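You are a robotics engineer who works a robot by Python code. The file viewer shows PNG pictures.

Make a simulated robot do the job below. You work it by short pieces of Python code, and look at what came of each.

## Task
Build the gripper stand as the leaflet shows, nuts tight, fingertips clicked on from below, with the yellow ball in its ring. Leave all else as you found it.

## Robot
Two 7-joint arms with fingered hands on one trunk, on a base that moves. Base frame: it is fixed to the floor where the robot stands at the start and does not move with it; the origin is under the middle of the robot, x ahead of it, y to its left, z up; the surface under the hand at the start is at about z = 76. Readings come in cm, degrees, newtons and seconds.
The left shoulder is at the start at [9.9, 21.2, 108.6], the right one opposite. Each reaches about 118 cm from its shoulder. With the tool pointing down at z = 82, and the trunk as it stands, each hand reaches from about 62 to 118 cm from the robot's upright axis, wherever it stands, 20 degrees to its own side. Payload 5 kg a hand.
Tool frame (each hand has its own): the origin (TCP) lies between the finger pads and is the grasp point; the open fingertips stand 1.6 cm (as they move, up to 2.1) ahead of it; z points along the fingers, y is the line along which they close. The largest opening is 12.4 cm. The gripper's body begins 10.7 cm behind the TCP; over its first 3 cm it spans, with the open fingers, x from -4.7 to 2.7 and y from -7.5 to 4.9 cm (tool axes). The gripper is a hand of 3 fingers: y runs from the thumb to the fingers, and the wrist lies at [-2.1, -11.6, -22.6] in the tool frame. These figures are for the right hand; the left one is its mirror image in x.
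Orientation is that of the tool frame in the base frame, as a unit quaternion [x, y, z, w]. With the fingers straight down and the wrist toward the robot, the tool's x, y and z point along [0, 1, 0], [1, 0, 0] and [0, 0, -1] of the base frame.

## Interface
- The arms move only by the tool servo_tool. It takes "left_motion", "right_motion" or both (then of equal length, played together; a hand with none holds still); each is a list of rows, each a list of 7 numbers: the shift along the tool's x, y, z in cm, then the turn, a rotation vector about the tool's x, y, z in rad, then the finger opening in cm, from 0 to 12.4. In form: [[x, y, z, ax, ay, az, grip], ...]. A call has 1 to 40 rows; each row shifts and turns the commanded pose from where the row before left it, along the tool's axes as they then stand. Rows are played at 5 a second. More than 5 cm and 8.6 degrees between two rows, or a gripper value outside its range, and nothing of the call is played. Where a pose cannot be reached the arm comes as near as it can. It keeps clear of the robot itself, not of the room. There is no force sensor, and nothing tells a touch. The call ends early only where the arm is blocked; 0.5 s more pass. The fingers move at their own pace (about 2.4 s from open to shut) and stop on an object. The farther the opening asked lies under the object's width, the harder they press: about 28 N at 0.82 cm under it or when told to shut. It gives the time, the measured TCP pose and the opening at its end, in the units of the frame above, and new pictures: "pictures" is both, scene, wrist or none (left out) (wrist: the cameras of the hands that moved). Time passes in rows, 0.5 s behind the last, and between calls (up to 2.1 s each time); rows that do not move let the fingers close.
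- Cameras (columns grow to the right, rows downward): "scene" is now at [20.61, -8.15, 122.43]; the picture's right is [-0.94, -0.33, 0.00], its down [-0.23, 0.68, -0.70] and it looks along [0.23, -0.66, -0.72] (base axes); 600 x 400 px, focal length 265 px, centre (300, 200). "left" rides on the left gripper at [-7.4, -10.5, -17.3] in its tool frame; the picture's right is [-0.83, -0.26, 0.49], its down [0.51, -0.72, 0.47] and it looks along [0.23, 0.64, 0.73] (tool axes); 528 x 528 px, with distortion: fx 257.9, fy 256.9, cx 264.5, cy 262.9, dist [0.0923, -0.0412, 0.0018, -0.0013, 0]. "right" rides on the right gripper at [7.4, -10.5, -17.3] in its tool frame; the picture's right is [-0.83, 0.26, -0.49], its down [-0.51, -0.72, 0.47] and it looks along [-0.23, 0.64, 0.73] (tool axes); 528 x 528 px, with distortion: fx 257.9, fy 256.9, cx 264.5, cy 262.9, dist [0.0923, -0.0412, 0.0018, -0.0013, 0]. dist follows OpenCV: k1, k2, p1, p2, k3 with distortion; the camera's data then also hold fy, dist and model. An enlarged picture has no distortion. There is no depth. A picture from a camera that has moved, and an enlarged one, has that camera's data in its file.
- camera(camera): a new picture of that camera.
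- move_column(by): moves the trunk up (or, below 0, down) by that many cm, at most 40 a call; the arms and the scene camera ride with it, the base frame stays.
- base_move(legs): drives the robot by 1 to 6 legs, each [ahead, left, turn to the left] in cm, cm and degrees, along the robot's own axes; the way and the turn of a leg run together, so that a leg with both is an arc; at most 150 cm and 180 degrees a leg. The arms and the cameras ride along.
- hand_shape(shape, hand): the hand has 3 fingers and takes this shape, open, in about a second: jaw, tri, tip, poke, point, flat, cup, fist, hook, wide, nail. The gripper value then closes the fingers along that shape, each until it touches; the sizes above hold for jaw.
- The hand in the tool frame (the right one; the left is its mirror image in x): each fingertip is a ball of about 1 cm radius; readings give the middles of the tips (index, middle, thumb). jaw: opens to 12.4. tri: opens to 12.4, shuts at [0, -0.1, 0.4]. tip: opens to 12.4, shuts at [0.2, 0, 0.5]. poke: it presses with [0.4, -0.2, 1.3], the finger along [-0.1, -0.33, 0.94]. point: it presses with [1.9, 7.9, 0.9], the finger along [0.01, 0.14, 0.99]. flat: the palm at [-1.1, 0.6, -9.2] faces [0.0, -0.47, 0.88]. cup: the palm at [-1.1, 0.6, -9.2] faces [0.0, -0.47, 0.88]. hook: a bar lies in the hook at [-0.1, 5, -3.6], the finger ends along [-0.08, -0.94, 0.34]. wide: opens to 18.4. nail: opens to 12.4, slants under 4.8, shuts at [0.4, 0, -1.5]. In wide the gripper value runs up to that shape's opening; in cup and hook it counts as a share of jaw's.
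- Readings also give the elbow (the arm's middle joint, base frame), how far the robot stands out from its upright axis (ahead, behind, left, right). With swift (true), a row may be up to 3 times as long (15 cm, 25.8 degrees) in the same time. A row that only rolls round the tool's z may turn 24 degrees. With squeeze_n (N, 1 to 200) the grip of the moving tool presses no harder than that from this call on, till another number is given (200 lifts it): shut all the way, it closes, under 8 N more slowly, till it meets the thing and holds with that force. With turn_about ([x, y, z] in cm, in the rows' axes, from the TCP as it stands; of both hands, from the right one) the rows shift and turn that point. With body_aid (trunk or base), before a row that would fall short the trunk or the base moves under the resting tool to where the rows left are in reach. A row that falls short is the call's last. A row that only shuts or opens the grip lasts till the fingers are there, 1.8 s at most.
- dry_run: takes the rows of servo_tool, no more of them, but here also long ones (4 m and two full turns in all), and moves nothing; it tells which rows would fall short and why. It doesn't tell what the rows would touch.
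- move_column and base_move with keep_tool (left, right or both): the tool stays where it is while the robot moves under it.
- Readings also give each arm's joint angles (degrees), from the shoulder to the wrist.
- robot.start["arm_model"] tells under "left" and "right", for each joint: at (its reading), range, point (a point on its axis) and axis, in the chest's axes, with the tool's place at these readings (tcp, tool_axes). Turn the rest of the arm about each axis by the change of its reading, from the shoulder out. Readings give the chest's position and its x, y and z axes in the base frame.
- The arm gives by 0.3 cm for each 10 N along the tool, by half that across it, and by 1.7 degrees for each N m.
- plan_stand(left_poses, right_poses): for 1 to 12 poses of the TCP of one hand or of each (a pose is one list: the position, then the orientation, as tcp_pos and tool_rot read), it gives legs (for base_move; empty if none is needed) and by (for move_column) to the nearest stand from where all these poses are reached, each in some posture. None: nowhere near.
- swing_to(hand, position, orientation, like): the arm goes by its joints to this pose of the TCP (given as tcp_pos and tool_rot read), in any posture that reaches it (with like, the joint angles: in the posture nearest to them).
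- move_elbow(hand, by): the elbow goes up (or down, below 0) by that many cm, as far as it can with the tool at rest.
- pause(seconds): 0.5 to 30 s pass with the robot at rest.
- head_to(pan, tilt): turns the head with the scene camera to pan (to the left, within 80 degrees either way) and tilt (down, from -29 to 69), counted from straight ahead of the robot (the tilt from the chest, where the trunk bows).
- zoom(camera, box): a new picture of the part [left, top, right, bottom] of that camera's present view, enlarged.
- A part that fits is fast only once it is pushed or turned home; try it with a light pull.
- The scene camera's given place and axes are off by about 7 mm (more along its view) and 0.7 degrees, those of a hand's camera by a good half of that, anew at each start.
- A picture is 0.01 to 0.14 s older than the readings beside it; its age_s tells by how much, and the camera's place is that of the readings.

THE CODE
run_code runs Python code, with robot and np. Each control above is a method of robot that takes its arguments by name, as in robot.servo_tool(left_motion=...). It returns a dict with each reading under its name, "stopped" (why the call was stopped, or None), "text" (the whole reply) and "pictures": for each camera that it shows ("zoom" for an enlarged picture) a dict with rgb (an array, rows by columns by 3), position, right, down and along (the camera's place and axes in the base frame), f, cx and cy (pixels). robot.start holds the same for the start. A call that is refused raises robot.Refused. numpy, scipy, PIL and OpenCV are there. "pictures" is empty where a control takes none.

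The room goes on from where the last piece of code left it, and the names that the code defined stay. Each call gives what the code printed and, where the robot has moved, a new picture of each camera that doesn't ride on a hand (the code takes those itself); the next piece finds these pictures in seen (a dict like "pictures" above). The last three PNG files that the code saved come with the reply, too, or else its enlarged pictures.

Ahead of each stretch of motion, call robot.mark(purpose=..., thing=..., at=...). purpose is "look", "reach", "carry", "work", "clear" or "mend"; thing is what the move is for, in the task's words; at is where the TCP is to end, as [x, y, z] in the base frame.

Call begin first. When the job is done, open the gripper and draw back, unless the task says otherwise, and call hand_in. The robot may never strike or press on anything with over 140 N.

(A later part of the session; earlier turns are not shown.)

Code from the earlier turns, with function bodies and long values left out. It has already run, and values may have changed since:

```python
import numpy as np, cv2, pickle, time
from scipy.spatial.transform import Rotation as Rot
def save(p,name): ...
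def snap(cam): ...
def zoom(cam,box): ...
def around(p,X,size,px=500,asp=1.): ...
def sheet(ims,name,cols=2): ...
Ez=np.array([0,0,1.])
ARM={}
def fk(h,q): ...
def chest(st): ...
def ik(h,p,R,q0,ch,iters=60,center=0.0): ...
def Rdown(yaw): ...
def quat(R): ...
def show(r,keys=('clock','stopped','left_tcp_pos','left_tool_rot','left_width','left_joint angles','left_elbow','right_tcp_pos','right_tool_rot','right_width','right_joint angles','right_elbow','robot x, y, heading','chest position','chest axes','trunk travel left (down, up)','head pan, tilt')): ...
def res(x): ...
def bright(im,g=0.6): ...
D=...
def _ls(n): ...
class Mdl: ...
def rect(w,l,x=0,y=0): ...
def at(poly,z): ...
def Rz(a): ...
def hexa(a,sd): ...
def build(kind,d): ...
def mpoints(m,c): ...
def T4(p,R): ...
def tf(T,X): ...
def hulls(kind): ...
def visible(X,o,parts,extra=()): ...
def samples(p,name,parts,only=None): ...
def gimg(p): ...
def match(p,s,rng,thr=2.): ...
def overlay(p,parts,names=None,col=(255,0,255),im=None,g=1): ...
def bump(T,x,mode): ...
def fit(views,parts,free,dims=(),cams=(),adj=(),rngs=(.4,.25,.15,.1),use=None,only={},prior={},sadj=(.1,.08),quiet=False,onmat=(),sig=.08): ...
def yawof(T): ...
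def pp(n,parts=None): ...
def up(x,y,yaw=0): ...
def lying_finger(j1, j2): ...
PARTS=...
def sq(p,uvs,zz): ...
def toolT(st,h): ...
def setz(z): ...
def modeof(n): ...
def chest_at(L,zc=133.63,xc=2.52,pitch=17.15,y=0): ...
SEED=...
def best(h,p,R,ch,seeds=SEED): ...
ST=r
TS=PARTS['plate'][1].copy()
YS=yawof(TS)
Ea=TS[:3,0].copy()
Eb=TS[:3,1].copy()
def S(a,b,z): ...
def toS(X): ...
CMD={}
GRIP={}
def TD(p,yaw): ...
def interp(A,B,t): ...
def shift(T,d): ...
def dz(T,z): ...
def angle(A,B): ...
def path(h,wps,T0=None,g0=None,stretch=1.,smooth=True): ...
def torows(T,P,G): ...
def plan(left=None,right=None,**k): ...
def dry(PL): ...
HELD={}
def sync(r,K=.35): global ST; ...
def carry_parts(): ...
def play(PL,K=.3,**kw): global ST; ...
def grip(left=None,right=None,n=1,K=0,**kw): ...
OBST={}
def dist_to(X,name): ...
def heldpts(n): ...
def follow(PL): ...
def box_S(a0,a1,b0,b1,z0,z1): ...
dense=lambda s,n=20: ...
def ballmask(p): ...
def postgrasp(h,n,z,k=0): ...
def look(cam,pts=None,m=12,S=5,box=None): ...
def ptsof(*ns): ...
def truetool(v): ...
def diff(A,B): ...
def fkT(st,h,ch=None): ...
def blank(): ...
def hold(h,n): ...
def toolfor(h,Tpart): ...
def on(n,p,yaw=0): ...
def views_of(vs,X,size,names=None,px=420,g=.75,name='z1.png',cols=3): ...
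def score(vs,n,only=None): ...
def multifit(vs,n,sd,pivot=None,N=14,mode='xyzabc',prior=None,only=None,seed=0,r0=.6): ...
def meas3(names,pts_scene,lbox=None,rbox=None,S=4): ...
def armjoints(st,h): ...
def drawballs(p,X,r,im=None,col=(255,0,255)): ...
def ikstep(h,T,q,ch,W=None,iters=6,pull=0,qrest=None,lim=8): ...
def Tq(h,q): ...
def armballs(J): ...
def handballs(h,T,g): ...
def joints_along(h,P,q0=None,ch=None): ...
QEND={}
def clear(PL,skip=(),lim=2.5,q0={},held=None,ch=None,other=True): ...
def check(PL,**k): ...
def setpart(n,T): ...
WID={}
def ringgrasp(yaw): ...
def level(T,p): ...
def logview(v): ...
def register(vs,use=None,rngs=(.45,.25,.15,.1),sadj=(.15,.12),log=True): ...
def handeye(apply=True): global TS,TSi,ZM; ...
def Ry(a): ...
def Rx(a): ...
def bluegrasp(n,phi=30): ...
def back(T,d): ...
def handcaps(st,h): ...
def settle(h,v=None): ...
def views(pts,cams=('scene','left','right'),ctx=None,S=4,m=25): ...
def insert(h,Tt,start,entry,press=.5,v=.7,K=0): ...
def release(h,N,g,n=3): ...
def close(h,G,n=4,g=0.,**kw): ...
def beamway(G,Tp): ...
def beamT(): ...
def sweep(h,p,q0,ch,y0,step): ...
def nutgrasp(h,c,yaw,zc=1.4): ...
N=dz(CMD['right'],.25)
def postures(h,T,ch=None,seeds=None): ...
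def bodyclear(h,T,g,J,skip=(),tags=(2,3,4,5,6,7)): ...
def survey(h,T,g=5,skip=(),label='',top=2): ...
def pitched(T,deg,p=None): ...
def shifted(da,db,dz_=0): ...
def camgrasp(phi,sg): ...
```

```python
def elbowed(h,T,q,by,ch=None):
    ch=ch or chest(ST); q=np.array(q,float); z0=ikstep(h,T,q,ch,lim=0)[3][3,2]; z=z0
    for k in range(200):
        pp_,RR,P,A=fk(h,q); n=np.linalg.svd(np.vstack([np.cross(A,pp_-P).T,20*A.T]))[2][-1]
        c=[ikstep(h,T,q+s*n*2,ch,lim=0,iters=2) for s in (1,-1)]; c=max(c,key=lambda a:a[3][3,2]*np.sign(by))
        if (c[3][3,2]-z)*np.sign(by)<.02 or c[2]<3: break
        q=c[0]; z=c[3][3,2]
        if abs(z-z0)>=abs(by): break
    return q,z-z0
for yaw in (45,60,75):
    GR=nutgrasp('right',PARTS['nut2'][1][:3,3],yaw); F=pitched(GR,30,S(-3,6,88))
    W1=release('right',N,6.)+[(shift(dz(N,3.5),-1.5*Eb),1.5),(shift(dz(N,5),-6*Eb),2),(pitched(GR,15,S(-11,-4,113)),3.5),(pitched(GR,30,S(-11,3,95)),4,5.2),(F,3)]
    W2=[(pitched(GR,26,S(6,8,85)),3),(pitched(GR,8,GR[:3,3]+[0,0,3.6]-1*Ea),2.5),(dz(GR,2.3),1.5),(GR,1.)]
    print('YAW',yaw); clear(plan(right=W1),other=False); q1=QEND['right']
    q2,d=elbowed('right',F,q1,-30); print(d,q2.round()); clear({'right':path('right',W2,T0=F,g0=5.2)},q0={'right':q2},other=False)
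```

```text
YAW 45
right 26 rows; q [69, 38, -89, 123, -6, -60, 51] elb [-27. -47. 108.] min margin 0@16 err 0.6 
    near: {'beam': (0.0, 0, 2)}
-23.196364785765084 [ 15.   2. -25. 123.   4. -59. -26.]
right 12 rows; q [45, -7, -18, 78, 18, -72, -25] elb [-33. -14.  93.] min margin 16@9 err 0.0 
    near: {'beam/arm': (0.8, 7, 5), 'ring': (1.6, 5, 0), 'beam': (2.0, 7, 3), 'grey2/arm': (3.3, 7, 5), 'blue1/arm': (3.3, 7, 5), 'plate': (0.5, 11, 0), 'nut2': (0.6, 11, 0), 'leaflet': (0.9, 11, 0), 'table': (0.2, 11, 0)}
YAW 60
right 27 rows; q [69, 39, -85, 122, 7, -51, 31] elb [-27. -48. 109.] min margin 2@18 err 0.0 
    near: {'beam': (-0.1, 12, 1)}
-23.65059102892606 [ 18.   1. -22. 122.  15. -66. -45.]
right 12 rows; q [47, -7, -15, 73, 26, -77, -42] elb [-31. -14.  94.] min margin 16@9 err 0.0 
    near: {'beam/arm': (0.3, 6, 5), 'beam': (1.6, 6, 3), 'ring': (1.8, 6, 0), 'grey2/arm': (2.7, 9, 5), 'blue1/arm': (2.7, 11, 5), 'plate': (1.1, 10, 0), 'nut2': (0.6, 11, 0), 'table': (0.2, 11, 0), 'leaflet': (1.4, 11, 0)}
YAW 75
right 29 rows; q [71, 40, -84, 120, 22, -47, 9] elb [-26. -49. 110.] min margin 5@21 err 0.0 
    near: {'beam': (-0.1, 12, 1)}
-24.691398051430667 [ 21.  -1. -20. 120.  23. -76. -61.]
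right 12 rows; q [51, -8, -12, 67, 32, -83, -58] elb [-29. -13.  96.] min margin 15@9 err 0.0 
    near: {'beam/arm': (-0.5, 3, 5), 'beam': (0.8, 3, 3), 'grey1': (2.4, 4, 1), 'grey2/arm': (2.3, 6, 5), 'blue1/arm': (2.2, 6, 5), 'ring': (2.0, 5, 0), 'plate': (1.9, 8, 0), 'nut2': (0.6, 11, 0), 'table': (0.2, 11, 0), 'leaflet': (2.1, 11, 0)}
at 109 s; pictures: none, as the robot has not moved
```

```python
GR=nutgrasp('right',PARTS['nut2'][1][:3,3],52); F=pitched(GR,30,S(0,6,86))
W1=release('right',N,6.)+[(shift(dz(N,3.5),-1.5*Eb),1.5),(shift(dz(N,5),-6*Eb),2),(TD(S(-10.5,-5,115),YS+35),3.5),(pitched(GR,8,S(-12,1,98)),4,5.2),(pitched(GR,25,S(-7,5,87)),3.5),(F,2.5)]
W2=[(pitched(GR,30,S(9,8.5,83.5)),3),(pitched(GR,20,GR[:3,3]+[0,0,3.3]-1*Ea),2.5),(dz(GR,2.3),1.5,None,6),(GR,1.)]
GL=nutgrasp('left',PARTS['nut1'][1][:3,3],-40)
PL=plan(right=W1,left=[(dz(GL,14),3,5.2),(dz(GL,4),2.5),(GL,1.2)]); check(PL); q1=QEND['right']
q2,d=elbowed('right',F,q1,-30); print(d,q2.round()); clear({'right':path('right',W2,T0=F,g0=5.2)},q0={'right':q2},other=False)
```

```text
26 rows; every row is in reach
left 26 rows; q [62, 77, -82, 114, 62, -26, 5] elb [-48.  67. 123.] min margin 20@5 err 0.0 
    near: {'nut1': (0.6, 25, 0), 'spacer': (0.5, 16, 0), 'orange': (2.4, 25, 0), 'table': (0.2, 16, 0)}
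right 26 rows; q [66, 38, -84, 117, 0, -51, 39] elb [-27. -47. 107.] min margin 6@15 err 0.0 
    near: {'beam': (0.0, 0, 2)}
-21.887224797999963 [ 18.   1. -22. 117.  12. -59. -38.]
right 13 rows; q [46, -8, -16, 76, 22, -74, -34] elb [-32. -13.  93.] min margin 15@10 err 0.0 
    near: {'beam/arm': (1.2, 8, 5), 'ring': (0.7, 4, 0), 'plate': (0.7, 12, 0), 'grey2/arm': (3.2, 7, 5), 'blue1/arm': (3.2, 7, 5), 'nut2': (0.6, 12, 0), 'beam': (2.4, 8, 3), 'leaflet': (1.1, 12, 0), 'table': (0.2, 12, 0)}
at 109 s; pictures: scene
```

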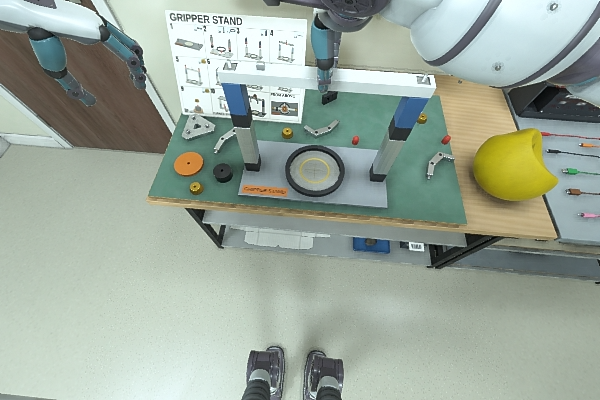

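```python
GL=nutgrasp('left',PARTS['nut1'][1][:3,3],-80)
PL=plan(right=W1,left=[(dz(GL,14),2.5,5.2),(dz(GL,4),2.5),(GL,1.2)]); clear(PL)
robot.mark(purpose="reach", thing="two nuts", at=GR[:3,3].round(1).tolist())
r=play(PL)
r=robot.move_elbow(hand='right',by=-22); ST=r; show(r,('stopped','right_joint angles','right_tcp_pos')); print(toS(r['right_elbow']),diff(CMD['right'],toolT(r,'right')))
clear(plan(right=W2))
vs=[look('scene',ptsof('nut1','ring','nut2','orange')),look('left',box=[200,170,480,440],S=3),look('right',box=[30,100,330,400],S=3)]; register(vs)
print('vision L',diff(GL,truetool(vs[1])),'R',diff(F,truetool(vs[2])))
sheet([snap('left'),snap('right')],'z1.png')
```

```text
left 26 rows; q [64, 72, -78, 103, 108, -45, -69] elb [-44.  66. 121.] min margin 24@0 err 0.0 
    near: {'nut1': (0.6, 25, 0), 'spacer': (0.8, 16, 0), 'table': (0.2, 17, 0)}
right 26 rows; q [66, 38, -84, 117, 0, -51, 39] elb [-27. -47. 107.] min margin 6@15 err 0.0 
    near: {'beam': (0.0, 0, 2)}
left t 114.4 at [-9.95 34.77 78.81] off [-0.3  -0.17 -0.24] [-0.05  0.22 -0.04] w 5.22 q [66, 72, -80, 103, 109, -44, -69] elb [-44.  66. 121.]
right t 114.4 at [-0.28  5.93 85.93] off [-0.28 -0.07 -0.07] [0.05 0.16 0.01] w 5.15 q [66, 38, -84, 118, 0, -51, 39] elb [-28. -47. 107.]
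stopped None
right_joint angles [20.8, 7.3, -26.8, 117.6, 11.5, -57.9, -29.5]
right_tcp_pos [45.08, 18.67, 85.82]
[-51.68 -25.3   85.65] [-0.13 -0.22 -0.16  0.03  0.11  0.  ]
right 13 rows; q [47, -3, -23, 76, 27, -72, -28] elb [-31. -17.  93.] min margin 20@12 err 0.0 
    near: {'beam/arm': (1.2, 8, 5), 'ring': (0.7, 4, 0), 'plate': (0.7, 12, 0), 'ring/arm': (5.3, 3, 5), 'grey2/arm': (1.4, 8, 5), 'blue1/arm': (1.4, 8, 5), 'nut2': (0.6, 12, 0), 'beam': (2.4, 8, 3), 'leaflet': (1.1, 12, 0), 'table': (0.2, 12, 0)}
fit: {0: (990, 0.017), 1: (83, 0.014), 2: (659, 0.018)}
adj [[-0.01, 0.06, -0.01, -0.06, -0.01, 0.01], [-0.11, -0.1, -0.05, -0.02, 0.03, 0.01], [0.03, -0.04, 0.13, 0.09, 0.01, 0.05]]
vision L [-0.25 -0.14 -0.25 -0.08  0.17 -0.  ] R [-0.19 -0.2   0.1   0.26  0.21  0.02]
at 117 s; pictures: scene, z1.png
```

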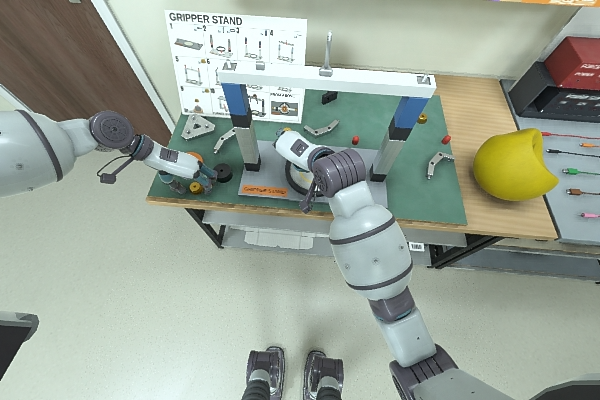

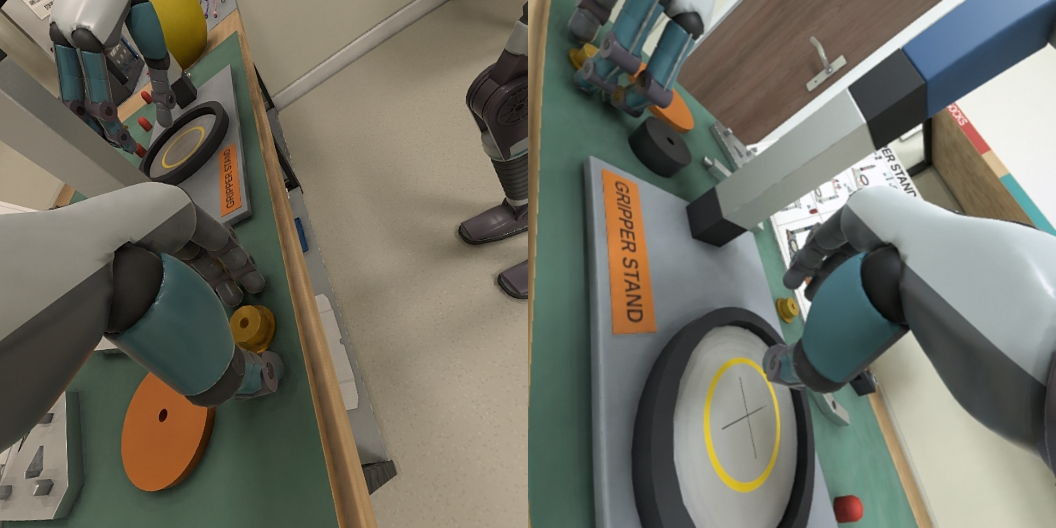

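```python
_UQ={}
def hdist(X,e):
    k=id(e)
    if k not in _UQ: _UQ[k]=(e,e[np.unique(np.round(e,3)+0.,axis=0,return_index=True)[1]])
    u=_UQ[k][1]; d=X@u[:,:3].T+u[:,3]; m=d.max(1)
    if len(u)==6: return np.where(m>0,np.sqrt((np.maximum(d,0)**2).sum(1)),m)
    return m
def dist_to(X,name):
    if name in PARTS:
        kind,T=PARTS[name]; Xl=tf(np.linalg.inv(T),X); return np.min([hdist(Xl,e) for e in hulls(kind)],0)
    return hdist(X,OBST[name])
settle('right',vs[2]); settle('left',vs[1])
for yaw in (35,43,52):
    GR=nutgrasp('right',PARTS['nut2'][1][:3,3],yaw)
    W2=[(pitched(GR,27,S(10,9.5,84.2)),3),(pitched(GR,18,GR[:3,3]+[0,0,3.6]-.5*Ea),2.5),(dz(GR,2.2),1.5,None,6),(GR,1.)]
    clear(plan(right=W2))
```

```text
right 13 rows; q [42, -10, -15, 80, 8, -72, -17] elb [-35. -11.  92.] min margin 13@10 err 0.0 
    near: {'ring': (1.8, 3, 0), 'plate': (0.3, 12, 0), 'beam/arm': (1.9, 8, 5), 'nut2': (0.6, 12, 0), 'leaflet': (0.7, 12, 0), 'table': (0.2, 12, 0)}
right 13 rows; q [45, -6, -19, 79, 17, -72, -22] elb [-33. -14.  92.] min margin 17@10 err 0.0 
    near: {'beam/arm': (1.9, 7, 5), 'ring': (1.9, 3, 0), 'plate': (0.5, 12, 0), 'nut2': (0.6, 12, 0), 'grey2/arm': (4.3, 8, 5), 'leaflet': (0.9, 12, 0), 'table': (0.2, 12, 0)}
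right 13 rows; q [47, -3, -23, 76, 27, -72, -28] elb [-31. -17.  93.] min margin 20@12 err 0.0 
    near: {'beam/arm': (2.0, 6, 5), 'ring': (2.1, 3, 0), 'grey2/arm': (2.2, 8, 5), 'plate': (0.9, 12, 0), 'nut2': (0.6, 12, 0), 'blue1/arm': (3.6, 12, 5), 'leaflet': (1.1, 12, 0), 'table': (0.2, 12, 0)}
at 117 s; pictures: none, as the robot has not moved
```

```python
GR=nutgrasp('right',PARTS['nut2'][1][:3,3],43)
W2=[(pitched(GR,27,S(10,9.5,84.2)),2.5,4.6),(pitched(GR,18,GR[:3,3]+[0,0,3.6]-.5*Ea),2.),(dz(GR,2.2),1.5,None,5),(GR,.8)]
PL=plan(right=W2,left=[(GL,.2),(dz(GL,.001),.001,0.)])
r=play(PL,K=0); print(r['left_fingertips']); hold('left','nut1')
vs=[look('scene',ptsof('nut1','ring','nut2','orange','fing2')),look('left',box=[200,170,480,440],S=3),look('right',box=[60,130,330,430],S=3)]; register(vs)
print('vision L',diff(GL,truetool(vs[1])),'R',diff(GR,truetool(vs[2])))
sheet([overlay(around(vs[1],GL[:3,3],9,400),PARTS,['nut1']),overlay(around(vs[2],GR[:3,3],9,400),PARTS,['nut2'])],'z1.png')
```

```text
left t 120.8 at [-9.74 34.93 78.88] off [-0.08 -0.01 -0.17] [-0.14  0.09  0.08] w 1.98 q [66, 72, -80, 103, 109, -44, -69] elb [-44.  66. 122.]
right t 120.8 at [14.87 10.52 79.09] off [0.19 0.05 0.04] [-0.22  0.06 -0.06] w 4.57 q [54, 10, -44, 78, 33, -64, -3] elb [-27. -26.  97.]
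[[-0.89, 1.66, 0.52], [1.62, 2.17, 0.47], [0.09, -2.11, 0.26]]
fit: {0: (1073, 0.018), 1: (13, 0.01), 2: (229, 0.016)}
adj [[0.0, 0.04, -0.01, -0.05, -0.0, 0.01], [-0.03, -0.01, 0.01, -0.01, 0.0, -0.0], [0.06, -0.09, 0.07, 0.01, 0.03, -0.05]]
vision L [ 0.02  0.11 -0.19  0.05  0.04  0.06] R [ 0.25 -0.08  0.23 -0.23  0.03 -0.12]
at 121 s; pictures: scene, z1.png
```

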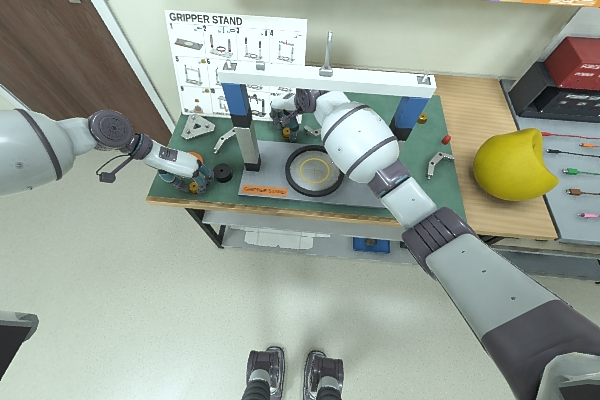

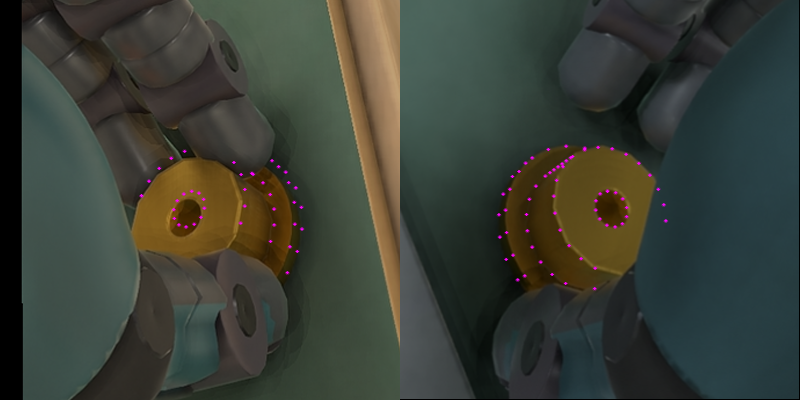

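```python
X,rr,tg=armballs(armjoints(ST,'right'))
for n in ('beam','blue1','grey2'): d=dist_to(X,n)-rr; print(n,d[:9].round(1))
v=look('scene',ptsof('beam','plate','blue1')); v['hide']=v['hide']; register([v],[n for n in PARTS if n not in('beam','blue1','blue2','grey1','grey2','plate','ring','nut1','nut2')],log=False)
sv={n:PARTS[n][1].copy() for n in PARTS}
fit([v],PARTS,{'beam':'xyc','plate':'xyc'},rngs=(.5,.3,.15,.1))
for n in ('beam','plate'): print(n,diff(sv[n],PARTS[n][1])); setpart(n,sv[n])
print(ST['chest position'])
save(overlay(around(v,S(0,-8,100),45,700),PARTS,['beam','blue1','grey2','plate']),'z1.png')
```

```text
beam [ 4.9  4.7  4.7  3.9  4.1  5.7  8.6 12.2 14.8]
blue1 [13.3 10.8  7.6  3.6  0.5 -0.2  1.8  5.7  8.7]
grey2 [13.3 11.2  7.9  3.8  0.7 -1.5  1.8  5.6  8.6]
fit: {0: (589, 0.016)}
adj [[-0.04, 0.05, -0.02, -0.05, -0.02, -0.01]]
fit: {0: (547, 0.017)}
beam [-0.04 -0.02 -0.   -0.    0.    0.01]
plate [-0.02 -0.02  0.    0.    0.    0.01]
[-13.97, 28.24, 133.61]
at 121 s; pictures: z1.png
```

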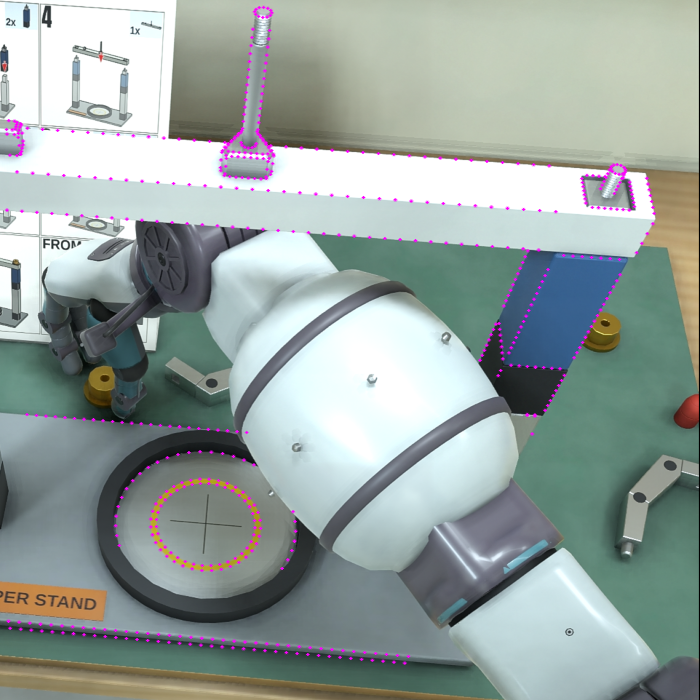

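```python
SOFT=np.array([[-56,160],[10,137],[-137,137],[8,134],[-154,154],[-103,103],[-164,164]],float)
def ikstep(h,T,q,ch,W=None,iters=6,lim=0,soft=False,**k):
    c,Rc=ch; p=Rc.T@(T[:3,3]-c); R=Rc.T@T[:3,:3]; m=ARM[h]; q=np.array(q,float); lo,hi=m['rng'].T
    for it in range(iters):
        pp_,RR,P,A=fk(h,q); e=np.r_[p-pp_,20*Rot.from_matrix(R@RR.T).as_rotvec()]; J=np.vstack([np.cross(A,pp_-P).T,20*A.T])
        Ji=J.T@np.linalg.inv(J@J.T+.3*np.eye(6)); dq=Ji@e
        if soft and it<iters-2:
            n=np.linalg.svd(J)[2][-1]; qn=q+np.degrees(dq); v=np.clip(qn,*SOFT.T)-qn; a=v!=0
            if a.any(): dq=dq+n*np.radians(np.clip((v@n)/((n[a]**2).sum()+.02),-3,3))
        q=np.clip(q+np.degrees(dq),lo,hi)
    pp_,RR,P,A=fk(h,q); return q,np.linalg.norm(np.r_[p-pp_,20*Rot.from_matrix(R@RR.T).as_rotvec()]),np.min(np.minimum(q-lo,hi-q)),P@Rc.T+c
def joints_along(h,P,q0=None,ch=None):
    q=np.array(ST[h+'_joint angles'] if q0 is None else q0,float); ch=ch or chest(ST); out=[]
    for T in P: o=ikstep(h,T,q,ch,soft=True); q=o[0]; out.append(o)
    return out
P,_=path('right',W2,T0=F,g0=5); print(joints_along('right',P,[20.8,7.3,-26.8,117.6,11.5,-57.9,-29.5])[-1][0].round())
def armgap(h,P,names,q0=None):
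    out=[]
    for a in joints_along(h,P,q0):
        X,rr,_=armballs(a[3]); out.append([round(float((dist_to(X,n)-rr).min()),1) for n in names])
    return np.array(out).T
G=GR
WB=[(shift(dz(G,1.6),.5*Eb),1.2),(pitched(G,14,G[:3,3]+[0,0,4.2]-1.5*Ea+1.5*Eb),2.,None,6),(pitched(G,22,S(7,9.5,85.5)),2.5),(pitched(G,20,S(-6,6,89)),3.5),(pitched(G,5,S(-12,0,99)),4)]
P,_=path('right',WB,T0=G,g0=0); print(armgap('right',P,['blue1','beam']))
clear({'right':(P,_)},held={'right':('nut2',np.linalg.inv(G)@PARTS['nut2'][1])})
```

```text
[ 55.  10. -45.  79.  34. -63.  -2.]
[[-0.3 -0.1  0.8  2.3  3.3  3.7  5.   7.   8.7 10.4 11.2 13.1 13.9 14.1 14.2 14.4]
 [ 3.7  3.2  2.4  1.3  1.2  1.2  2.2  2.9  5.7  8.5 11.  12.7 13.4 14.1 14.5 14.5]]
right 16 rows; q [40, 27, -37, 137, 31, -93, 15] elb [-38. -41.  94.] min margin 7@15 err 0.0 
    near: {'plate': (1.2, 0, 0), 'plate/held': (2.3, 2, 9), 'beam/arm': (1.2, 5, 5), 'grey2/arm': (-1.6, 0, 5), 'blue1/arm': (-0.3, 0, 5), 'leaflet': (1.5, 0, 0), 'table': (0.5, 0, 0), 'table/held': (0.2, 0, 9), 'beam': (2.4, 4, 3)}
at 121 s; pictures: none, as the robot has not moved
```

```python
settle('right',vs[2]); r=close('right',GR,3); hold('right','nut2'); WID.update(left=2.4,right=2.4)
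def stud(n): return tf(PARTS['beam'][1],[0,19 if n=='blue2' else -19,D['bm_h']])
def studtop(n): return tf(PARTS[n][1],[0,0,D['blue_h']+D['bpeg_h']+D['stud_h']])
print(toS(studtop('blue1')),toS(studtop('blue2')),toS(stud('blue1')))
G=GR; HR=nutgrasp('right',studtop('blue1')+[0,0,1.],140); HL=nutgrasp('left',studtop('blue2')+[0,0,1.],20)
WB=[(shift(dz(G,1.4),.4*Eb),1.2),(pitched(G,15,G[:3,3]+[0,0,3.2]-1.5*Ea+.8*Eb),2.,None,6),(pitched(G,24,S(7,10.5,83.5)),2.5),(pitched(G,22,S(-5,7,87)),3.5),(pitched(G,5,S(-11,-2,99)),4),(TD(S(-10,-14,117),YS+85),4),(shift(dz(HR,3.5),-2*Ea),3),(HR,1.2)]
WL=[(dz(GL,4),1.5),(TD(S(-9,31,105),YS-40),3),(TD(S(-5,23,120),YS-5),3),(dz(HL,2.5),2),(HL,1.2)]
PL=plan(right=WB,left=WL); check(PL); print(armgap('right',PL['right'][0][:12],['blue1','beam']))
sheet([zoom('right',[180,240,300,360])],'z1.png')
```

```text
right t 122.7 at [14.58 10.48 78.92] off [-0.1   0.   -0.13] [-0.14 -0.08 -0.06] w 1.84 q [54, 10, -44, 79, 33, -64, -3] elb [-27. -26.  96.]
[[0.81, 1.53, 0.55], [-1.65, 2.04, 0.49], [0.03, -2.07, 0.27]]
[ -0.03 -18.99 114.05] [  0.09  18.98 113.98] [  0.01 -19.07 112.66]
33 rows; every row is in reach
left 33 rows; q [100, 52, -72, 127, 56, -102, 86] elb [-26.  57. 130.] min margin 10@15 err 0.0 
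    near: {'spacer': (1.6, 0, 0), 'table': (0.6, 0, 0), 'table/held': (0.3, 0, 9), 'blue2/held': (1.4, 32, 9), 'blue2': (1.3, 23, 0), 'beam/held': (2.3, 23, 9)}
right 33 rows; q [101, 47, -73, 93, 124, -102, -86] elb [-23. -53. 130.] min margin 8@15 err 0.0 
    near: {'plate': (1.6, 0, 0), 'plate/held': (1.8, 4, 9), 'beam/arm': (2.1, 3, 5), 'grey2/arm': (-1.6, 0, 5), 'blue1/arm': (-0.3, 0, 5), 'leaflet': (1.9, 0, 0), 'table': (0.5, 0, 0), 'table/held': (0.2, 0, 9), 'ring': (2.0, 7, 0), 'ring/held': (1.9, 7, 9), 'blue1': (1.3, 32, 0), 'blue1/held': (1.4, 32, 9), 'beam/held': (2.4, 32, 9)}
[[-0.3 -0.1  0.9  2.2  3.8  4.8  6.2  8.3  9.4 11.  12.  13.1]
 [ 3.6  3.2  2.7  2.1  2.5  3.1  4.6  5.1  7.  10.  12.1 12.7]]
at 123 s; pictures: scene, z1.png
```

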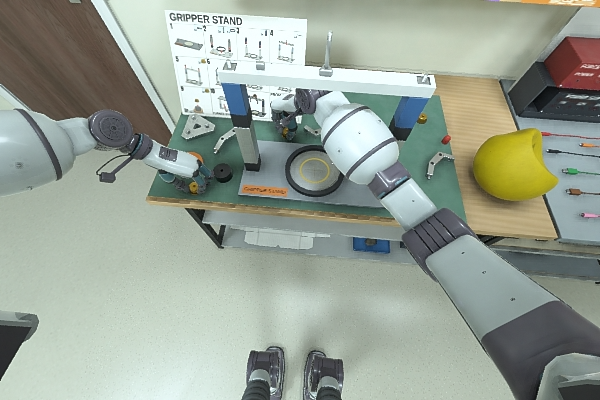

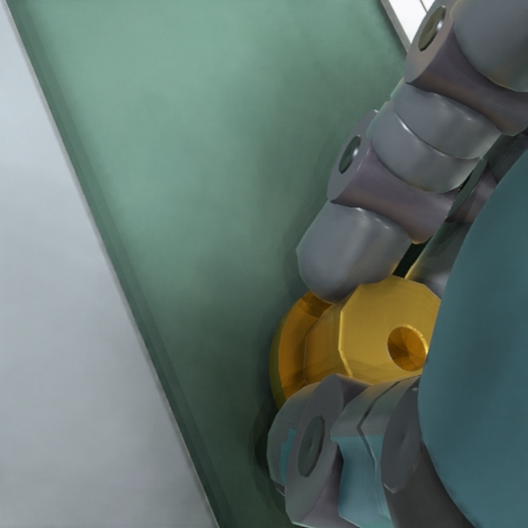

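```python
print(ST['left_fingertips'],ST['left_width'])
def circ3(tips):
    P=np.array(tips)[:,:2]; A=2*(P[1:]-P[0]); b=(P[1:]**2).sum(1)-(P[0]**2).sum(); c=np.linalg.solve(A,b); return c,np.linalg.norm(P[0]-c)
print(circ3(ST['left_fingertips']),circ3(ST['right_fingertips']))
robot.mark(purpose="carry", thing="two nuts, onto the studs of the blue posts", at=HR[:3,3].round(1).tolist())
r=play(PL); print(ST['left_fingertips'],ST['right_fingertips'])
sheet([snap('left'),snap('right')],'z1.png')
```

```text
[[-0.89, 1.66, 0.52], [1.62, 2.17, 0.47], [-0.04, -2.07, 0.23]] 1.99
(array([0.74, 0.07]), np.float64(2.277320216463415)) (array([-0.79, -0.01]), np.float64(2.2201395429436683))
left t 129.8 at [  0.21  18.56 116.52] off [-0.01 -0.06 -0.31] [ 0.36 -0.06 -0.14] w 1.96 q [98, 52, -71, 128, 55, -103, 86] elb [-26.  57. 129.]
right t 129.8 at [ -0.46 -19.17 116.65] off [-0.19  0.1  -0.25] [-0.17 -0.38 -0.04] w 1.65 q [93, 45, -62, 94, 120, -107, -82] elb [-22. -53. 126.]
[[-0.89, 1.66, 0.52], [1.45, 2.13, 0.46], [-0.09, -2.11, 0.27]] [[0.79, 1.34, 0.51], [-1.62, 2.23, 0.51], [-0.04, -1.97, 0.36]]
at 130 s; pictures: scene, z1.png
```

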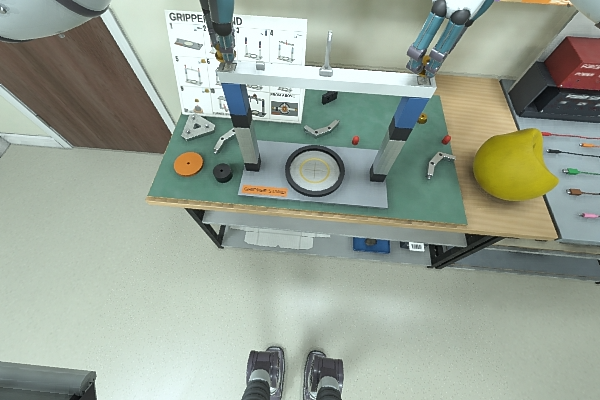

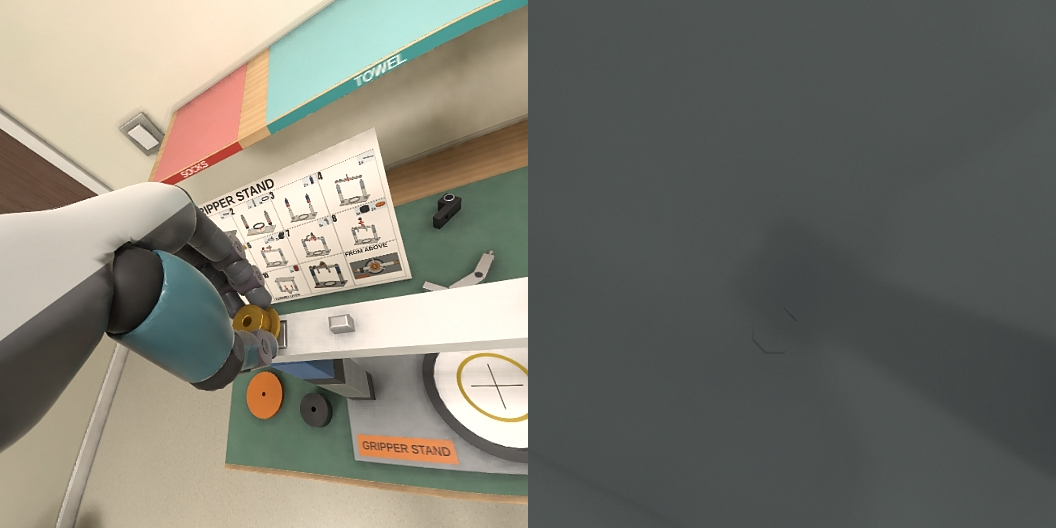

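```python
for h,n in (('left','nut1'),('right','nut2')):
    c,rad=circ3(ST[h+'_fingertips']); T=toolT(ST,h); setpart(n,T4(tf(T,[c[0],c[1],1.72]),np.eye(3))); print(h,c,rad)
vs=[look('scene',np.vstack([ptsof('beam','ring'),S(0,19,119),S(0,-19,119)])),look('left',box=[200,230,500,440],S=5)]
register(vs,[n for n in PARTS if n not in('nut1','nut2')])
vs[0]['hide']=[]
multifit(vs,'nut1',[.15,.15,.15,2,2,0],N=10,mode='xyzab',r0=.3)
multifit(vs[:1],'nut2',[.15,.15,.05,2,2,0],N=12,mode='xyzab',r0=.3,prior=[.3,.3,.1,3,3])
for n,b in (('nut1','blue2'),('nut2','blue1')): print(n,TS[:3,:3].T@(PARTS[n][1][:3,3]-studtop(b)),PARTS[n][1][:3,2]@TS[:3,:3])
sheet([overlay(around(v,PARTS[n][1][:3,3],9,500),PARTS,[n,'blue1','blue2'],g=.7) for v,n in ((vs[0],'nut1'),(vs[0],'nut2'),(vs[1],'nut1'))],'z1.png',3)
```

```text
left [0.66 0.02] 2.2556379457604314
right [-1.06  0.04] 2.2568461677576264
fit: {0: (1996, 0.019), 1: (614, 0.015)}
adj [[0.0, 0.07, 0.0, -0.06, 0.0, -0.01], [-0.0, 0.03, 0.1, 0.04, -0.07, -0.0]]
fit: {0: (77, 0.02), 1: (36, 0.009)}
nut1 scores [np.float64(0.64), np.float64(0.64), np.float64(0.64), np.float64(0.64), np.float64(0.53), np.float64(0.46)] moved [ 0.06 -0.04  0.09 -2.94  1.55  0.01] sd [0.05 0.02 0.04 0.7  1.01]
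fit: {0: (63, 0.029)}
nut2 scores [np.float64(0.34), np.float64(0.33), np.float64(0.32), np.float64(0.31), np.float64(0.31), np.float64(0.29)] moved [-0.22 -0.09 -0.05  3.14 -1.64 -0.01] sd [0.12 0.09 0.09 0.96 1.5 ]
nut1 [-0.03  0.19  0.91] [0.03 0.05 1.  ]
nut2 [0.01 0.56 0.83] [-0.03 -0.05  1.  ]
at 130 s; pictures: z1.png
```

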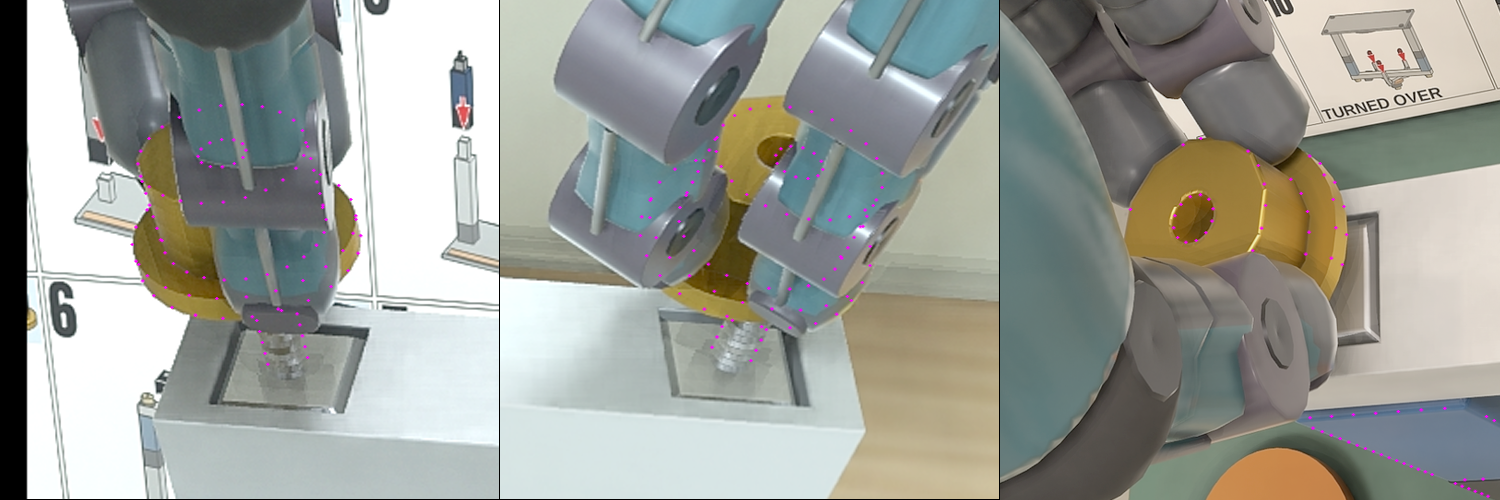

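```python
def selfgap(h,T,J):
    X,r,tg=handballs(h,T,3); s=tg==4; Y,rr,_=armballs(J); Y,rr=Y[2:9],rr[2:9]
    return float((np.linalg.norm(X[s][-1]-Y,axis=1)-rr-1.8).min())
print('now',selfgap('right',toolT(ST,'right'),armjoints(ST,'right')))
for h,b,ys in (('right','blue1',list(range(140,-81,-10))+list(range(-70,131,10))),('left','blue2',list(range(20,71,10))+list(range(60,-131,-10)))):
    P=[nutgrasp(h,studtop(b),y) for y in ys]; A=joints_along(h,P)
    print(h,[(y,round(selfgap(h,T,a[3]),1),int(a[2])) for y,T,a in list(zip(ys,P,A))[::2]])
```

```text
now -6.920384441941127
right [(140, -6.2, 11), (120, -4.5, 23), (100, -1.1, 35), (80, 2.5, 33), (60, 5.3, 27), (40, 7.8, 21), (20, 9.7, 17), (0, 10.7, 15), (-20, 11.0, 15), (-40, 10.8, 9), (-60, 10.2, 9), (-80, 9.4, 11), (-60, 10.5, 18), (-40, 11.3, 18), (-20, 11.6, 15), (0, 11.3, 15), (20, 10.2, 17), (40, 8.3, 21), (60, 5.9, 27), (80, 3.3, 33), (100, 0.5, 31), (120, -2.1, 27)]
left [(20, 10.7, 12), (40, 10.6, 6), (60, 10.0, 5), (60, 10.3, 12), (40, 11.1, 19), (20, 11.5, 16), (0, 11.2, 15), (-20, 10.1, 17), (-40, 8.3, 21), (-60, 5.9, 27), (-80, 3.2, 33), (-100, 0.2, 34), (-120, -2.5, 30)]
at 130 s; pictures: none, as the robot has not moved
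```

```python
def turned(T,c,deg,down=0):
    R=Rz(deg); return T4(c+R@(T[:3,3]-c)-[0,0,down],R@T[:3,:3])
settle('left'); settle('right')
c,rad=circ3(ST['right_fingertips']); setpart('nut2',T4(tf(CMD['right'],[c[0],c[1],1.72]),np.eye(3))); hold('right','nut2'); hold('left','nut1')
TL=level(PARTS['nut1'][1],studtop('blue2')); HR=toolfor('right',T4(studtop('blue1')+[0,0,.7],Rz(-50)))
PL=plan(left=[(toolfor('left',dz(TL,.35)),.3,None,1.5),(toolfor('left',dz(TL,-.4)),.2)],right=[(HR,.3)])
r=play(PL,K=0); print(ST['left_fingertips'],ST['right_fingertips'])
def nutviews(scene=True,cams=('left','right')):
    vs=[look('scene',np.vstack([ptsof('beam','ring'),S(0,19,119),S(0,-19,119)]))] if scene else []
    for c in cams: vs.append(look(c,box=[200,230,500,440] if c=='left' else [28,230,328,440],S=5))
    register(vs,[n for n in PARTS if not n.startswith('nut')]); return vs
def nutfit(vs,n,b,N=8,sd=.12):
    multifit(vs,n,[sd,sd,sd,2,2,0],N=N,mode='xyzab',r0=.3); print('  ',n,'from stud top',TS[:3,:3].T@(PARTS[n][1][:3,3]-studtop(b)),'tilt',np.degrees(PARTS[n][1][:3,2]@TS[:3,:3])[:2])
vs=nutviews(); nutfit(vs[:2],'nut1','blue2'); nutfit([vs[0],vs[2]],'nut2','blue1',12,.2)
sheet([overlay(around(v,PARTS[n][1][:3,3],9,400),PARTS,[n,'blue1','blue2'],g=.7) for v,n in ((vs[0],'nut1'),(vs[1],'nut1'),(vs[0],'nut2'),(vs[2],'nut2'))],'z1.png',4)
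```

```text
left t 132.1 at [  0.25  18.23 115.03] off [ 0.06 -0.08 -0.26] [-0.29 -0.07  0.19] w 2.01 q [98, 51, -73, 128, 50, -105, 86] elb [-25.  56. 129.]
right t 132.1 at [ -1.17 -19.04 116.39] off [-0.08 -0.02 -0.08] [ 0.27 -0.04 -0.02] w 1.68 q [90, 58, -60, 108, 110, -79, -41] elb [-30. -59. 126.]
[[-0.83, 1.75, 0.53], [1.48, 2.2, 0.33], [-0.09, -2.11, 0.27]] [[0.77, 1.38, 0.42], [-1.7, 2.1, 0.48], [-0.03, -1.98, 0.3]]
fit: {0: (1903, 0.018), 1: (515, 0.013), 2: (620, 0.018)}
adj [[-0.03, 0.06, 0.01, -0.06, -0.01, -0.01], [0.04, 0.14, -0.01, 0.04, 0.03, -0.09], [0.24, 0.22, 0.11, -0.07, 0.02, 0.03]]
fit: {0: (39, 0.01), 1: (39, 0.015)}
nut1 scores [np.float64(0.83), np.float64(0.83), np.float64(0.83), np.float64(0.83), np.float64(0.82), np.float64(0.82)] moved [-0.03 -0.03 -0.17 -1.16 -0.25 -0.  ] sd [0.05 0.03 0.04 0.89 1.3 ]
   nut1 from stud top [-0.03 -0.03 -0.57] tilt [-0.25  1.16]
fit: {0: (38, 0.011), 1: (25, 0.008)}
nut2 scores [np.float64(0.81), np.float64(0.81), np.float64(0.77), np.float64(0.77), np.float64(0.69), np.float64(0.69)] moved [-0.28  0.09 -0.12 -5.54 -0.16  0.02] sd [0.04 0.04 0.03 1.49 1.11]
   nut2 from stud top [-0.28  0.09  0.58] tilt [-0.16  5.53]
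at 132 s; pictures: scene, z1.png
```

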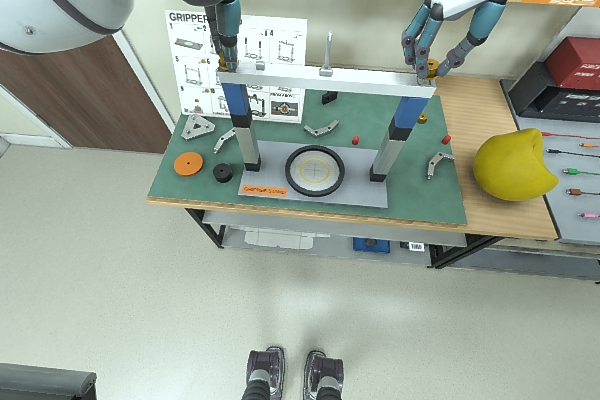

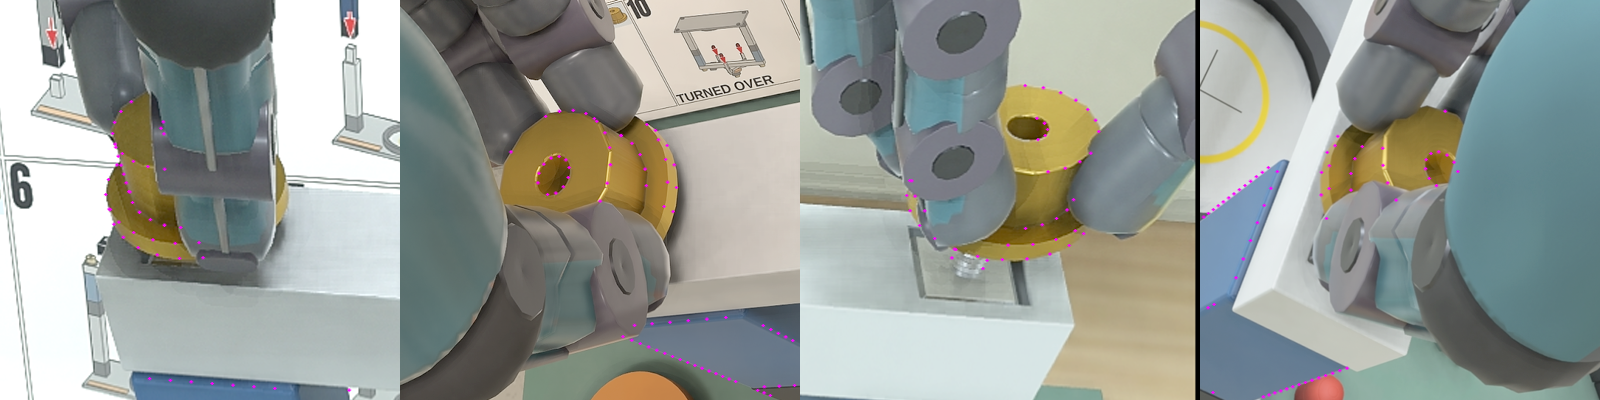

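```python
hold('right','nut2'); hold('left','nut1')
TL=level(PARTS['nut1'][1],studtop('blue2')); TR=level(PARTS['nut2'][1],studtop('blue1'))
PL=plan(left=[(toolfor('left',dz(TL,-1.2)),.2)],right=[(toolfor('right',dz(TR,.35)),.3,None,2),(toolfor('right',dz(TR,-.3)),.2),(toolfor('right',dz(TR,-1.1)),.25)])
r=play(PL,K=0); print(ST['left_fingertips'],ST['right_fingertips'])
vs=nutviews(); nutfit(vs[:2],'nut1','blue2',10,.2); nutfit([vs[0],vs[2]],'nut2','blue1',12,.25)
def nutsheet(vs): sheet([overlay(around(v,PARTS[n][1][:3,3],9,400),PARTS,[n],g=.7) for v,n in ((vs[0],'nut1'),(vs[1],'nut1'),(vs[0],'nut2'),(vs[2],'nut2'))],'z1.png',4)
nutsheet(vs)
```

```text
left t 134.7 at [  0.18  18.3  114.78] off [-0.05 -0.01  0.14] [-0.26 -0.29  0.04] w 1.99 q [98, 50, -74, 128, 50, -105, 86] elb [-25.  56. 129.]
right t 134.7 at [ -0.95 -19.33 114.83] off [-0.14 -0.03  0.05] [ 0.35  0.16 -0.02] w 1.68 q [86, 59, -59, 107, 114, -75, -45] elb [-31. -60. 125.]
[[-0.88, 1.61, 0.56], [1.48, 2.2, 0.33], [0.06, -2.19, 0.44]] [[0.77, 1.34, 0.41], [-1.7, 2.1, 0.48], [-0.05, -1.91, 0.3]]
fit: {0: (1861, 0.018), 1: (505, 0.014), 2: (686, 0.018)}
adj [[0.02, 0.02, 0.02, -0.04, 0.02, -0.0], [0.11, 0.08, 0.03, 0.08, -0.01, 0.07], [0.41, 0.08, 0.12, -0.17, 0.02, -0.09]]
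fit: {0: (39, 0.013), 1: (36, 0.012)}
nut1 scores [np.float64(0.88), np.float64(0.58), np.float64(0.46), np.float64(0.45), np.float64(0.4), np.float64(0.39)] moved [-0.03  0.02  0.41 -0.12  0.52 -0.01] sd [0.06 0.02 0.04 0.8  1.39]
   nut1 from stud top [-0.03  0.02 -0.79] tilt [0.52 0.12]
fit: {0: (38, 0.011), 1: (23, 0.008)}
nut2 scores [np.float64(0.86), np.float64(0.83), np.float64(0.47), np.float64(0.47), np.float64(0.46), np.float64(0.46)] moved [ 0.01 -0.04  0.28 -0.68  0.12 -0.  ] sd [0.04 0.04 0.03 1.35 1.13]
   nut2 from stud top [ 0.01 -0.04 -0.82] tilt [0.12 0.68]
at 135 s; pictures: scene, z1.png
```

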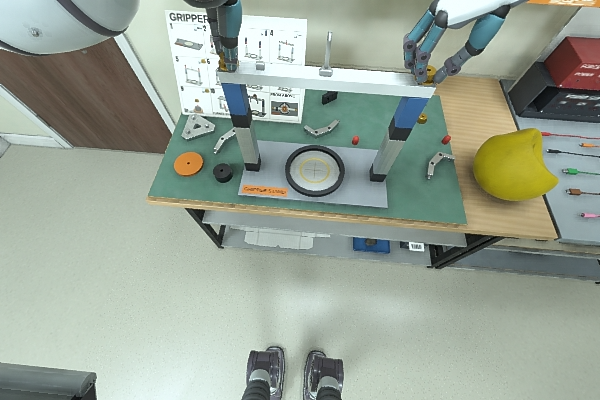

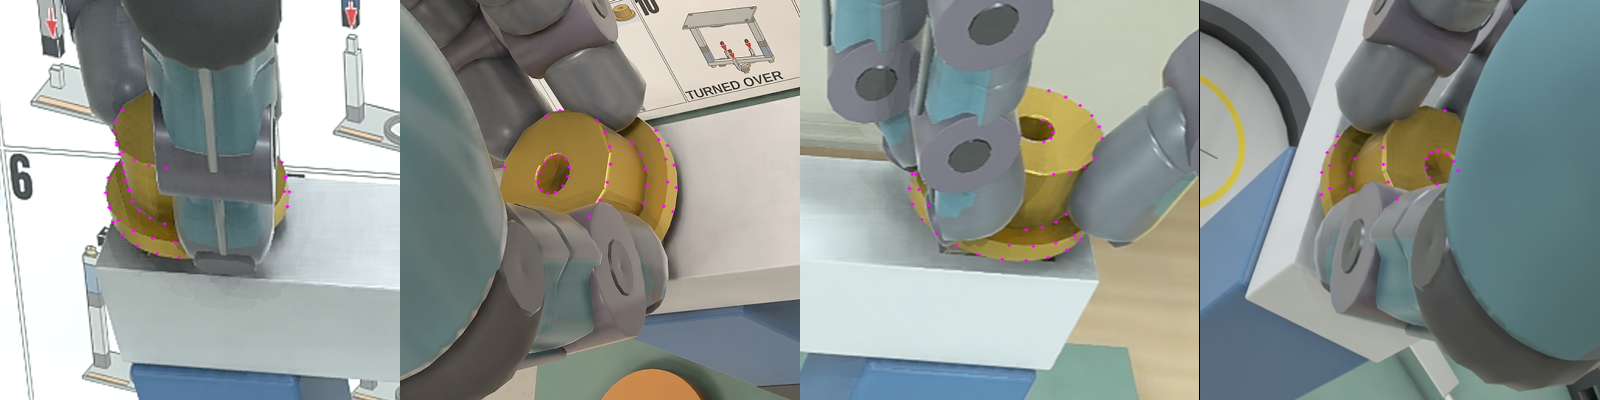

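```python
CEN={}
for h,n,v in (('left','nut1',vs[1]),('right','nut2',vs[2])):
    a=HELD[h][1][:3,3]; b=tf(np.linalg.inv(truetool(v)),PARTS[n][1][:3,3]); c=circ3(ST[h+'_fingertips'])[0]; ax=HELD[h][1][:3,2]
    c=np.r_[c+ax[:2]*-1.3,a[2]]; print(h,a,b,c); CEN[h]=(a+b+c)/3
def stroke(h,deg,down,step=8.):
    T=CMD[h]; c=tf(T,CEN[h]); n=int(np.ceil(abs(deg)/step)); u=np.r_[.35,np.arange(1,n),n-.35,n]/n
    return [turned(T,c,deg*x,down*x) for x in u],[GRIP[h]]*len(u)
def pad(PL):
    n=max(len(p[0]) for p in PL.values())
    for P,G_ in PL.values(): P+=[P[-1]]*(n-len(P)); G_+=[G_[-1]]*(n-len(G_))
    return PL
robot.mark(purpose="work", thing="screw the two nuts down on the beam", at=CMD['right'][:3,3].round(1).tolist())
keep={n:PARTS[n][1].copy() for n in('nut1','nut2')}
PL=pad(dict(left=stroke('left',-120,.05),right=stroke('right',-150,.1))); dry(PL)
r=play(PL,K=0); print(ST['left_fingertips'],ST['right_fingertips'])
for n in keep: setpart(n,dz(keep[n],-.1))
vs=nutviews(); nutfit(vs[:2],'nut1','blue2',10,.12); nutfit([vs[0],vs[2]],'nut2','blue1',10,.12); nutsheet(vs)
```

```text
left [0.56 0.01 1.9 ] [ 0.4  -0.23  1.68] [ 0.69 -0.06  1.9 ]
right [-0.78  0.14  1.84] [-0.72 -0.12  1.83] [-0.98 -0.07  1.84]
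21 rows; every row is in reach
left t 139.3 at [ -0.68  18.98 114.57] off [-0.02 -0.06 -0.02] [-0.13 -0.03  0.28] w 2.0 q [94, 58, -68, 106, 116, -76, -55] elb [-30.  60. 128.]
right t 139.3 at [  0.61 -18.62 114.88] off [-0.04 -0.02  0.2 ] [ 0.23 -0.41 -0.33] w 1.62 q [119, 42, -99, 121, 67, -115, 133] elb [-21. -50. 140.]
[[-0.83, 1.66, 0.46], [1.62, 1.98, 0.2], [-0.04, -2.13, 0.36]] [[0.92, 1.09, 0.42], [-1.68, 1.96, 0.41], [0.05, -1.97, 0.37]]
fit: {0: (1856, 0.029), 1: (683, 0.021), 2: (303, 0.021)}
adj [[0.22, -0.15, 0.26, 0.07, 0.22, 0.05], [0.24, -0.15, 0.16, 0.14, 0.39, -0.04], [0.1, 0.18, 0.09, 0.1, 0.4, -0.11]]
fit: {0: (39, 0.019), 1: (41, 0.023)}
nut1 scores [np.float64(0.78), np.float64(0.78), np.float64(0.78), np.float64(0.78), np.float64(0.78), np.float64(0.76)] moved [-0.03  0.01  0.12  0.36 -0.99  0.  ] sd [0.03 0.05 0.03 1.52 1.03]
   nut1 from stud top [-0.06  0.03 -0.77] tilt [-0.47 -0.24]
fit: {0: (58, 0.017), 1: (22, 0.023)}
nut2 scores [np.float64(0.74), np.float64(0.74), np.float64(0.72), np.float64(0.71), np.float64(0.71), np.float64(0.71)] moved [ 0.05 -0.06 -0.03  0.13 -0.42  0.  ] sd [0.04 0.04 0.03 1.14 1.12]
   nut2 from stud top [ 0.06 -0.1  -0.95] tilt [-0.3   0.55]
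at 139 s; pictures: scene, z1.png
```

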